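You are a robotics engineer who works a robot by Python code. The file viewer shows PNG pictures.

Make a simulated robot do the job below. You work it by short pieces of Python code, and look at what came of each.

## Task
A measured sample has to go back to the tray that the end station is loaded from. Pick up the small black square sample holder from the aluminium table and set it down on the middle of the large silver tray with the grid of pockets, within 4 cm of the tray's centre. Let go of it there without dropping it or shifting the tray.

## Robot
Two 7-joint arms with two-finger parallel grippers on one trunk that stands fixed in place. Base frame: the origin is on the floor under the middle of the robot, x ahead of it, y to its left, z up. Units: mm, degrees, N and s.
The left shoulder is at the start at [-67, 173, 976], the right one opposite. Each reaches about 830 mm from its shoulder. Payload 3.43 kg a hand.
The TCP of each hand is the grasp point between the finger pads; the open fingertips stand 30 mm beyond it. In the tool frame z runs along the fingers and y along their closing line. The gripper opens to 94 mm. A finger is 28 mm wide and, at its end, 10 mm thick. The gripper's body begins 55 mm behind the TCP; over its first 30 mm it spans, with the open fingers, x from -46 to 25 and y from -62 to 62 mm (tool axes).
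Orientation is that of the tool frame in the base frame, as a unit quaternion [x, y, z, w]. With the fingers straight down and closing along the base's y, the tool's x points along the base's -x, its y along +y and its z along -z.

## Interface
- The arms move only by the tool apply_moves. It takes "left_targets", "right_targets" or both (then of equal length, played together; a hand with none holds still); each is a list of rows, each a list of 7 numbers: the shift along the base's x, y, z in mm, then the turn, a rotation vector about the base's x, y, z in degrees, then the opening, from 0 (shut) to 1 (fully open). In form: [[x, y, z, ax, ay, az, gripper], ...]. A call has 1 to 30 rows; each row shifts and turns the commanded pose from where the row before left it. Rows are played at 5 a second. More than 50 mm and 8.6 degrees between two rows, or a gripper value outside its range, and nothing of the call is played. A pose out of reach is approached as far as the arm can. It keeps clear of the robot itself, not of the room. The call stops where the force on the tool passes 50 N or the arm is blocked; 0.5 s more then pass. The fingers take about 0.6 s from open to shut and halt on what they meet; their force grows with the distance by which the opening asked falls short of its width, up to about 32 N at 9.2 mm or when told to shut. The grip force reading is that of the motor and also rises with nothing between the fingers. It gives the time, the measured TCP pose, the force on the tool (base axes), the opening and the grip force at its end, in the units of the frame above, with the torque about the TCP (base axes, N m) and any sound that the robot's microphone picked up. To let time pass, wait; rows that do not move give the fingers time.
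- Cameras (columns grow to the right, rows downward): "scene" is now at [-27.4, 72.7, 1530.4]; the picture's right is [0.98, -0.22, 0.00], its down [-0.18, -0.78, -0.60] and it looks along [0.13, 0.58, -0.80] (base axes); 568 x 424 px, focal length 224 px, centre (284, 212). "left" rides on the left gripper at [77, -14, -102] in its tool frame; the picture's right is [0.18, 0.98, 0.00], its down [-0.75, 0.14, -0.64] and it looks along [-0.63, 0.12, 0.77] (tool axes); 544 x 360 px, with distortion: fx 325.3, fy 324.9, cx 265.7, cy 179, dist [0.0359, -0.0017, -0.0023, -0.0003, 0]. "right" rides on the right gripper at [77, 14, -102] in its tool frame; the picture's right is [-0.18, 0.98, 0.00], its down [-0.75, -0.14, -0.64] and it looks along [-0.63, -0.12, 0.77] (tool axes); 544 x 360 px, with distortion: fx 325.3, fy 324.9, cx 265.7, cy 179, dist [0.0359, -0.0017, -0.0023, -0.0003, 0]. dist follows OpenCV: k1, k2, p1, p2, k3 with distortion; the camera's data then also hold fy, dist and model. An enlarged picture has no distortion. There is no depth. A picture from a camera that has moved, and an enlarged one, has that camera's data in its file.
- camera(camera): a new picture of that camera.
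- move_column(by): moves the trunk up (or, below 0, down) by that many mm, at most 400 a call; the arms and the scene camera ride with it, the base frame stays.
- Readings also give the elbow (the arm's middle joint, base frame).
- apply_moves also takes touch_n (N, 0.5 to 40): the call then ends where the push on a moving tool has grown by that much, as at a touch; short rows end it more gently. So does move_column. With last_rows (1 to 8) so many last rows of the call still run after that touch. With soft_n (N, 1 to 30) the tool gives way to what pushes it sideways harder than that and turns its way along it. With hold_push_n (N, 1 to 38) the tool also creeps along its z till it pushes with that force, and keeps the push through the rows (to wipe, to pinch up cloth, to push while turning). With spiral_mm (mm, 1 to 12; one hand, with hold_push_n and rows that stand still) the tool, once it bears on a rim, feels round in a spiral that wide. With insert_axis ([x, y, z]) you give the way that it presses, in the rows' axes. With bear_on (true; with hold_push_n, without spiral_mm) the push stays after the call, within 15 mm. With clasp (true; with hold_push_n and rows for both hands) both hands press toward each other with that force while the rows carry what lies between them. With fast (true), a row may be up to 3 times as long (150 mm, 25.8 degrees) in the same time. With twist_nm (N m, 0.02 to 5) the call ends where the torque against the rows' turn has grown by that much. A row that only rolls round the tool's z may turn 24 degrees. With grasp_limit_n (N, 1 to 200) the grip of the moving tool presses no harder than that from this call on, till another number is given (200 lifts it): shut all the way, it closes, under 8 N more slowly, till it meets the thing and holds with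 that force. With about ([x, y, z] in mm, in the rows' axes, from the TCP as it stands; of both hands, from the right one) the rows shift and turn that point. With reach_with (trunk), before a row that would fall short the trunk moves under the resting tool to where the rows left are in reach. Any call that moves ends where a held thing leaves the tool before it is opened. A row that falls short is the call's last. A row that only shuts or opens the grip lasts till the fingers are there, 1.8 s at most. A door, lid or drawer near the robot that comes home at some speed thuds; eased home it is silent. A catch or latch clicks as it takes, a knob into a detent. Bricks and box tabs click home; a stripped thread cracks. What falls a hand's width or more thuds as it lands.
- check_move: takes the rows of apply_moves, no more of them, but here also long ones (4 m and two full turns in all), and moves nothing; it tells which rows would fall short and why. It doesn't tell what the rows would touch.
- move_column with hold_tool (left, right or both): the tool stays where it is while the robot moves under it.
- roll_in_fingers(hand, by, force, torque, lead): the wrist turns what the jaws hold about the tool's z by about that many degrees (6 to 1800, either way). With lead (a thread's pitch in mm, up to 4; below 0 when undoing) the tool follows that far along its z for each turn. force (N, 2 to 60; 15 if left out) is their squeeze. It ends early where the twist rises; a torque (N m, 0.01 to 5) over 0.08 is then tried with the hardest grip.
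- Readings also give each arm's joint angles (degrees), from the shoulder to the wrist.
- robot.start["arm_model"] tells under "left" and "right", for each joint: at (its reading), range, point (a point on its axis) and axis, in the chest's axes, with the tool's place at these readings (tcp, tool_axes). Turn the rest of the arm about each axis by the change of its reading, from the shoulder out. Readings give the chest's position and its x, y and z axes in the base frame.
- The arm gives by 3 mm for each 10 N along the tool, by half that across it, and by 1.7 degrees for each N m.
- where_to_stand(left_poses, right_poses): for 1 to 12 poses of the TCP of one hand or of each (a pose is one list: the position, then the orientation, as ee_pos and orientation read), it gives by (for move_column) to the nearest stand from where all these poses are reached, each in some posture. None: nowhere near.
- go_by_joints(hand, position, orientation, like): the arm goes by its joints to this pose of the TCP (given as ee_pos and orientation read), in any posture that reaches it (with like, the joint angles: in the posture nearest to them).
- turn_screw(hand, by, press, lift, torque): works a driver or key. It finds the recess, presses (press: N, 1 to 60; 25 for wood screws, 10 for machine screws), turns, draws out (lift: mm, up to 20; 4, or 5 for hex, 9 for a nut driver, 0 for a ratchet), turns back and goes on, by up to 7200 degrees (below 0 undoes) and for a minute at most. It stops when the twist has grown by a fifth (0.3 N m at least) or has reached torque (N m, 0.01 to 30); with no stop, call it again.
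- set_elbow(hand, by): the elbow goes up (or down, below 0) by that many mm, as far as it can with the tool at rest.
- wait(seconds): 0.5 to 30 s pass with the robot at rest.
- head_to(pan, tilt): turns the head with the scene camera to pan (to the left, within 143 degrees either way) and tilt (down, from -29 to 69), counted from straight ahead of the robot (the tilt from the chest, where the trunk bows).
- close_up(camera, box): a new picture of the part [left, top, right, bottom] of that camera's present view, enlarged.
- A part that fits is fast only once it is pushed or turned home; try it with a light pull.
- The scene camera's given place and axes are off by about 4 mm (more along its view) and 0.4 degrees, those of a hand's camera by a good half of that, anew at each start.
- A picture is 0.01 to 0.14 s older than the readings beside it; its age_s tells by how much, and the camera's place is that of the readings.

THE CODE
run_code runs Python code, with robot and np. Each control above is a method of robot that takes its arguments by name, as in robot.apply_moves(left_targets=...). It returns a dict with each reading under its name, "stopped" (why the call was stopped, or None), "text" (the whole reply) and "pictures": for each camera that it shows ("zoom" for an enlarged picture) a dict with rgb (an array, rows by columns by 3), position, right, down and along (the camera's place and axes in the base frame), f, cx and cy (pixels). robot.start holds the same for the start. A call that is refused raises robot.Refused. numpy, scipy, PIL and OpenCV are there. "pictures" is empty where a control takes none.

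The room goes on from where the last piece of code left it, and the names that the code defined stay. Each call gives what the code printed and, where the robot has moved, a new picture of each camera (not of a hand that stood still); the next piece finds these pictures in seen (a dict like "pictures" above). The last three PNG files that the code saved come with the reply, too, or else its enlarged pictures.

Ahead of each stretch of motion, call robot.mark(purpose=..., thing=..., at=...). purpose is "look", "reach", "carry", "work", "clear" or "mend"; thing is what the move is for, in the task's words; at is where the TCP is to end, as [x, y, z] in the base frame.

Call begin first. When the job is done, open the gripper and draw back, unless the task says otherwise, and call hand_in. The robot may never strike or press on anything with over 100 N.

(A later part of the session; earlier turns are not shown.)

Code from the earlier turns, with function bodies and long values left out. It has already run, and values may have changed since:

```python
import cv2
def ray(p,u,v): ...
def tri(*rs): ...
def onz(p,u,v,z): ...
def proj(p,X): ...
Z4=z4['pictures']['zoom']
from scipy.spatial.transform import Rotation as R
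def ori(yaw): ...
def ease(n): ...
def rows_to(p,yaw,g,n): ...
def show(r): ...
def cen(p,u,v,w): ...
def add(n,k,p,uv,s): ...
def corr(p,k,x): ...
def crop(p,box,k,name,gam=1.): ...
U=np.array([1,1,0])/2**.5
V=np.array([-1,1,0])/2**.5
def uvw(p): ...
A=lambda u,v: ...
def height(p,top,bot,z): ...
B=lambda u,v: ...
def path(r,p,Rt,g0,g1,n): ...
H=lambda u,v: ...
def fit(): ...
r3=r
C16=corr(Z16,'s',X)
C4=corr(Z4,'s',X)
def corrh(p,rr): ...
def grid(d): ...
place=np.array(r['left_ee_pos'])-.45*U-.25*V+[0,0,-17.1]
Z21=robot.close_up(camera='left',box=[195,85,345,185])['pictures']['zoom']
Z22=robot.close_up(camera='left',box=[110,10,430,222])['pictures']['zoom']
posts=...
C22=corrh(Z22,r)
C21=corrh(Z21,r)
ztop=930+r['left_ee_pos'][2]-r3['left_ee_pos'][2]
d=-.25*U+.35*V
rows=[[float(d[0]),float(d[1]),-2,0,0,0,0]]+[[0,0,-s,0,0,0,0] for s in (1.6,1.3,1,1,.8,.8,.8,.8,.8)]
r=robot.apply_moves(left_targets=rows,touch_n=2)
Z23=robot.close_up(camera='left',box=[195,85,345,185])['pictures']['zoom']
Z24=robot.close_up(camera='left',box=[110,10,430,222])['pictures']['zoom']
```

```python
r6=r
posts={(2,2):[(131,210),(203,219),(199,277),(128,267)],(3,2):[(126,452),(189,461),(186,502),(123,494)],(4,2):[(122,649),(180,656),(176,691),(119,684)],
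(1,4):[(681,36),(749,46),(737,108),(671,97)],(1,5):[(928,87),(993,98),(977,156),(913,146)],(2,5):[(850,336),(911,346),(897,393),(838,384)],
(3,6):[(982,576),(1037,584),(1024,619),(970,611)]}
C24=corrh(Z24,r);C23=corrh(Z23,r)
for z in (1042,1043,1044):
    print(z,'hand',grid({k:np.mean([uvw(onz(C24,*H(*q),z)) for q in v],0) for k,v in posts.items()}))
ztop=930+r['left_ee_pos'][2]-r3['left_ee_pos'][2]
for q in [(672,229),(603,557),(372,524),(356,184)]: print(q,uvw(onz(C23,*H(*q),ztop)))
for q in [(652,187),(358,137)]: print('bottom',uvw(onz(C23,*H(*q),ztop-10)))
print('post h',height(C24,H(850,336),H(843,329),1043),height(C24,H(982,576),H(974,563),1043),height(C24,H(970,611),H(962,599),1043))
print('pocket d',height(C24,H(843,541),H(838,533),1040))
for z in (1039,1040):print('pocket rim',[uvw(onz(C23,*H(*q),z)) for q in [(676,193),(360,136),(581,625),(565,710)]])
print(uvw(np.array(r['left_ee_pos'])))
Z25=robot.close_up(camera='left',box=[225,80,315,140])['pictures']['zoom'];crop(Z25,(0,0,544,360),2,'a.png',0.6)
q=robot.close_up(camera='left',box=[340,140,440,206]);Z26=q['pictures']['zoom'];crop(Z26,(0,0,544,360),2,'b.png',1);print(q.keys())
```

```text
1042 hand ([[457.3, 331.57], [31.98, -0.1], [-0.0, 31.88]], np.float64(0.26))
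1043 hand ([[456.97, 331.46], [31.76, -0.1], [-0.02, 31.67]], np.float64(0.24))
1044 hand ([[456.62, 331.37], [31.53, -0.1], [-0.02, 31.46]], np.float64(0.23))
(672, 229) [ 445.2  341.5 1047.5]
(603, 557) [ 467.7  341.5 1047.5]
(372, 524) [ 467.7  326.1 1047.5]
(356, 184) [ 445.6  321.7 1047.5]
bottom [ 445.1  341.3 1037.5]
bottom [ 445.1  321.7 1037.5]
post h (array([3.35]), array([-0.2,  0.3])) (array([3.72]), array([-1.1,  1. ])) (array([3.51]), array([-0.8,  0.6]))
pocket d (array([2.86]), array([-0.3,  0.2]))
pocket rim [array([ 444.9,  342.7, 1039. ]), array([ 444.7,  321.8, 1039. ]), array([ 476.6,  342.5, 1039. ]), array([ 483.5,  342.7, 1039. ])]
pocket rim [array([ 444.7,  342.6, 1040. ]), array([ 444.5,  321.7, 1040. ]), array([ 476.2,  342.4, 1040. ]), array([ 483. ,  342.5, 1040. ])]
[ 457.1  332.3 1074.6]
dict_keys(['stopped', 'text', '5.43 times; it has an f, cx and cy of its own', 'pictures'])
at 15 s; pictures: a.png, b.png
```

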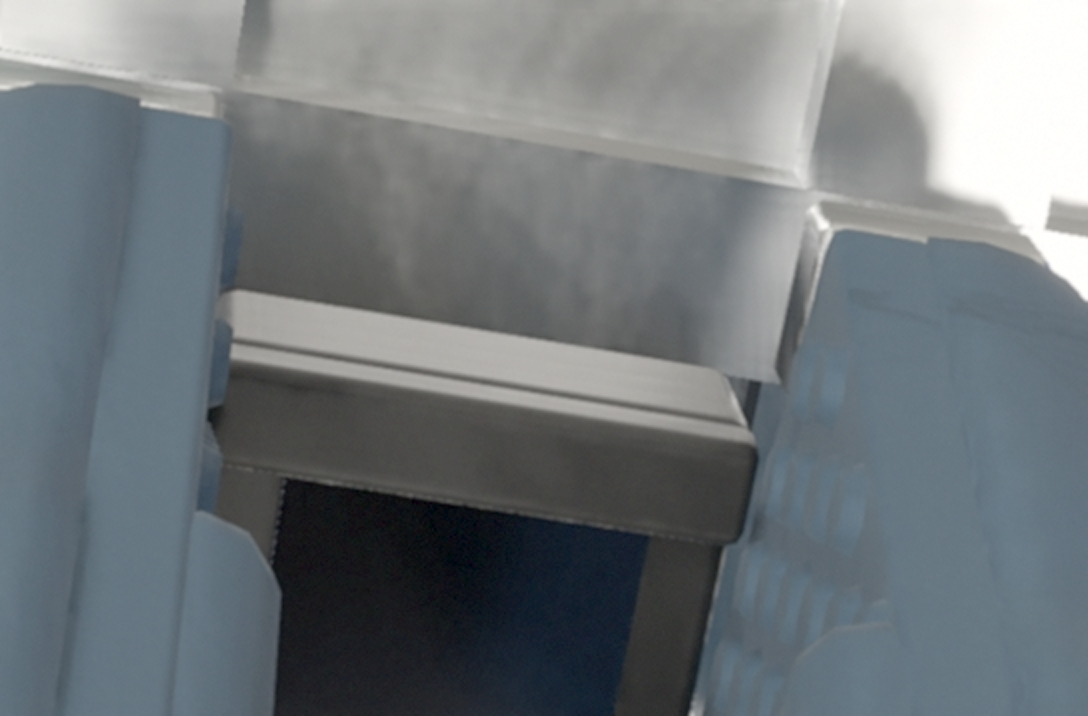

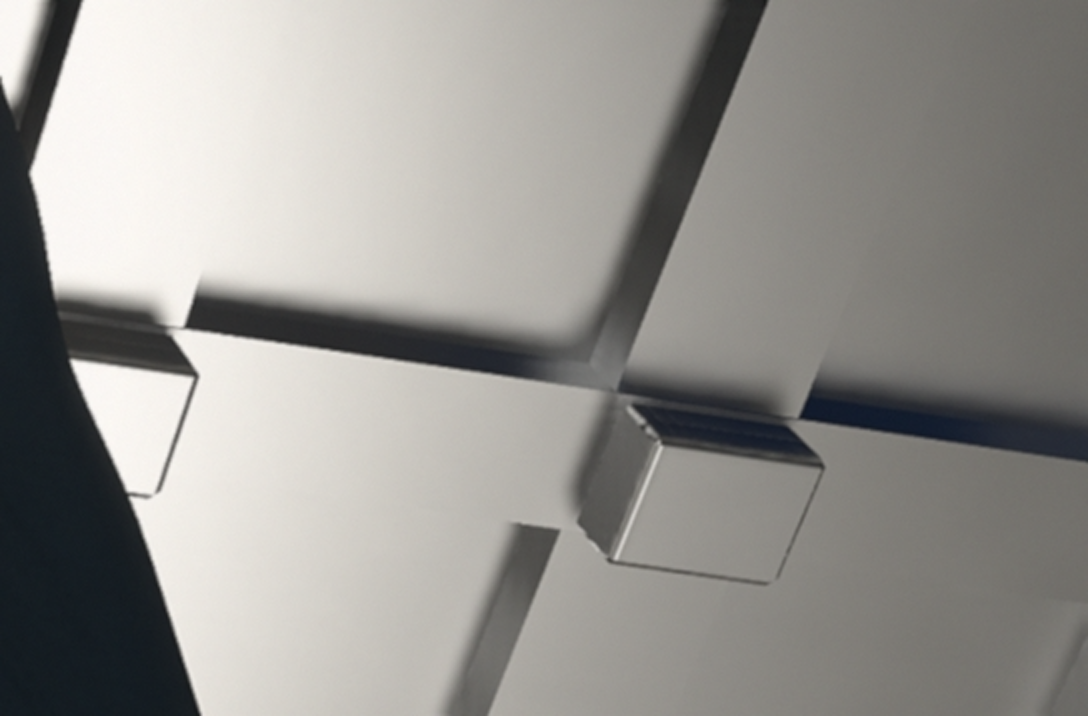

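```python
end=np.array(r['left_ee_pos'])+[0,0,125]-15*U
Rup=R.from_rotvec(np.radians(4)*V)*R.from_quat(ori(45))
n=10;s=ease(n);w=np.clip((s-.1)/.9,0,1)
rv=(Rup*R.from_quat(r['left_orientation']).inv()).as_rotvec(degrees=True)
rows=[[0,0,0,0,0,0,.34],[0,0,0,0,0,0,.34]]
for i in range(n):
    dw=w[i+1]-w[i];dp=np.array([0,0,125*(s[i+1]-s[i])])-15*U*dw
    rows.append([float(x) for x in (*dp,*(rv*dw),min(1,.34+.66*w[i+1]))])
chk=robot.check_move(left_targets=rows)['text'];print(chk)
if 'every row is in reach' in chk:
    robot.mark(purpose='clear',thing='small black square sample holder',at=[float(x) for x in end])
    r=robot.apply_moves(left_targets=rows);show(r);print([k for k in r if 'sound' in k or 'hear' in k])
    Z27=robot.close_up(camera='left',box=[205,30,325,110])['pictures']['zoom'];crop(Z27,(0,0,544,360),2,'a.png',0.8)
    Z28=robot.close_up(camera='scene',box=[275,150,355,230])['pictures']['zoom'];crop(Z28,(0,0,568,424),1,'b.png',1)
```

```text
every row is in reach
stopped None
clock 18.4
left_ee_pos [78.9, 547.7, 1199.9]
left_orientation [-0.383, 0.923, -0.016, -0.032]
left_wrist_force [-0.3, -0.4, -0.4]
left_moment [0.01, -0.01, 0.02]
left_gripper_width 92.2
left_grip_force 0.1
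left_joint angles [44.7, -0.5, -22.9, 47.1, -0.4, 115.3, -24.4]
left_elbow [-9.1, 313.3, 1262.9]
chest position [-95.6, -1.2, 980.3]
[]
at 18 s; pictures: scene, left, a.png, b.png
```

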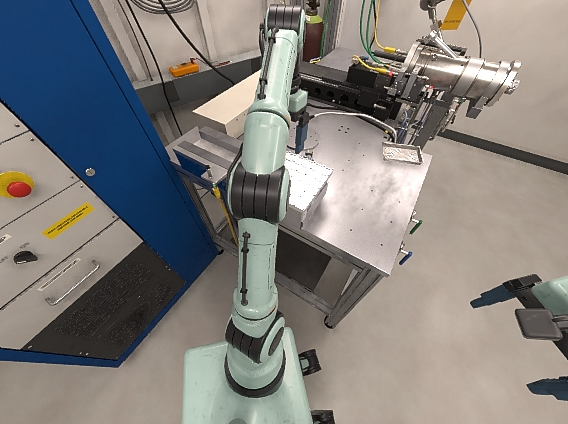

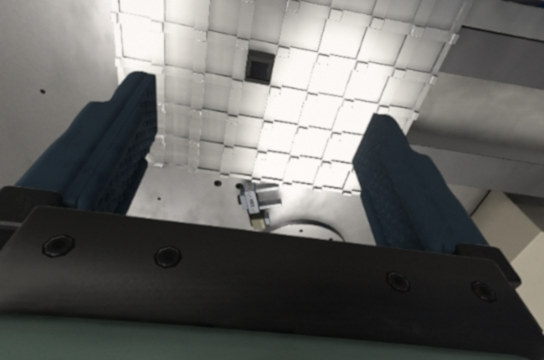

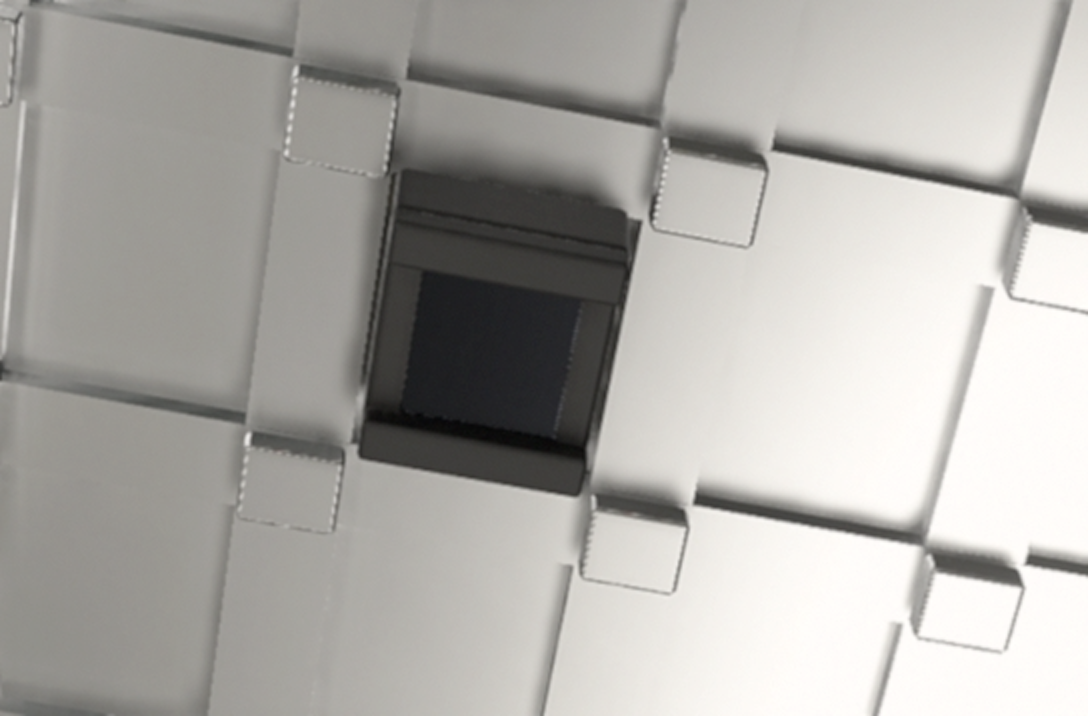

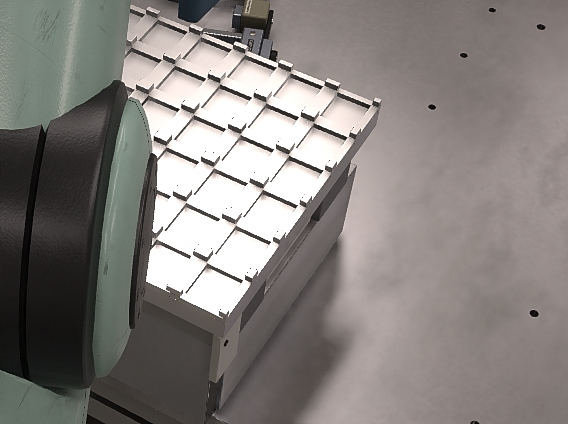

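```python
C27=corrh(Z27,r)
h=np.mean([onz(C27,*H(*q),1047) for q in [(394,222),(628,262),(579,496),(358,456)]],0)
cs=[onz(C4,377,100,1043),onz(C4,224,311,1043),onz(C16,*H(479,98),1043),onz(C16,*H(66,484),1043)]
print(h,np.mean(cs,0),np.linalg.norm((h-np.mean(cs,0))[:2]),'centre post',onz(C27,*H(636,551),1043))
g=lambda p:p['rgb'][80:340,285:400].astype(np.float32).mean(2)
print('tray shift px',cv2.phaseCorrelate(g(Z4),g(Z28)))
```

```text
[  88.85  556.5  1047.  ] [  87.4  577.3 1043. ] 20.850479610790686 centre post [  88.5  579.2 1043. ]
tray shift px ((0.17563450273556924, -0.06976164321693545), 0.9281930735081803)
at 18 s; pictures: none, as the robot has not moved
```

Request:
hand_in()

```text
Handed in.
```

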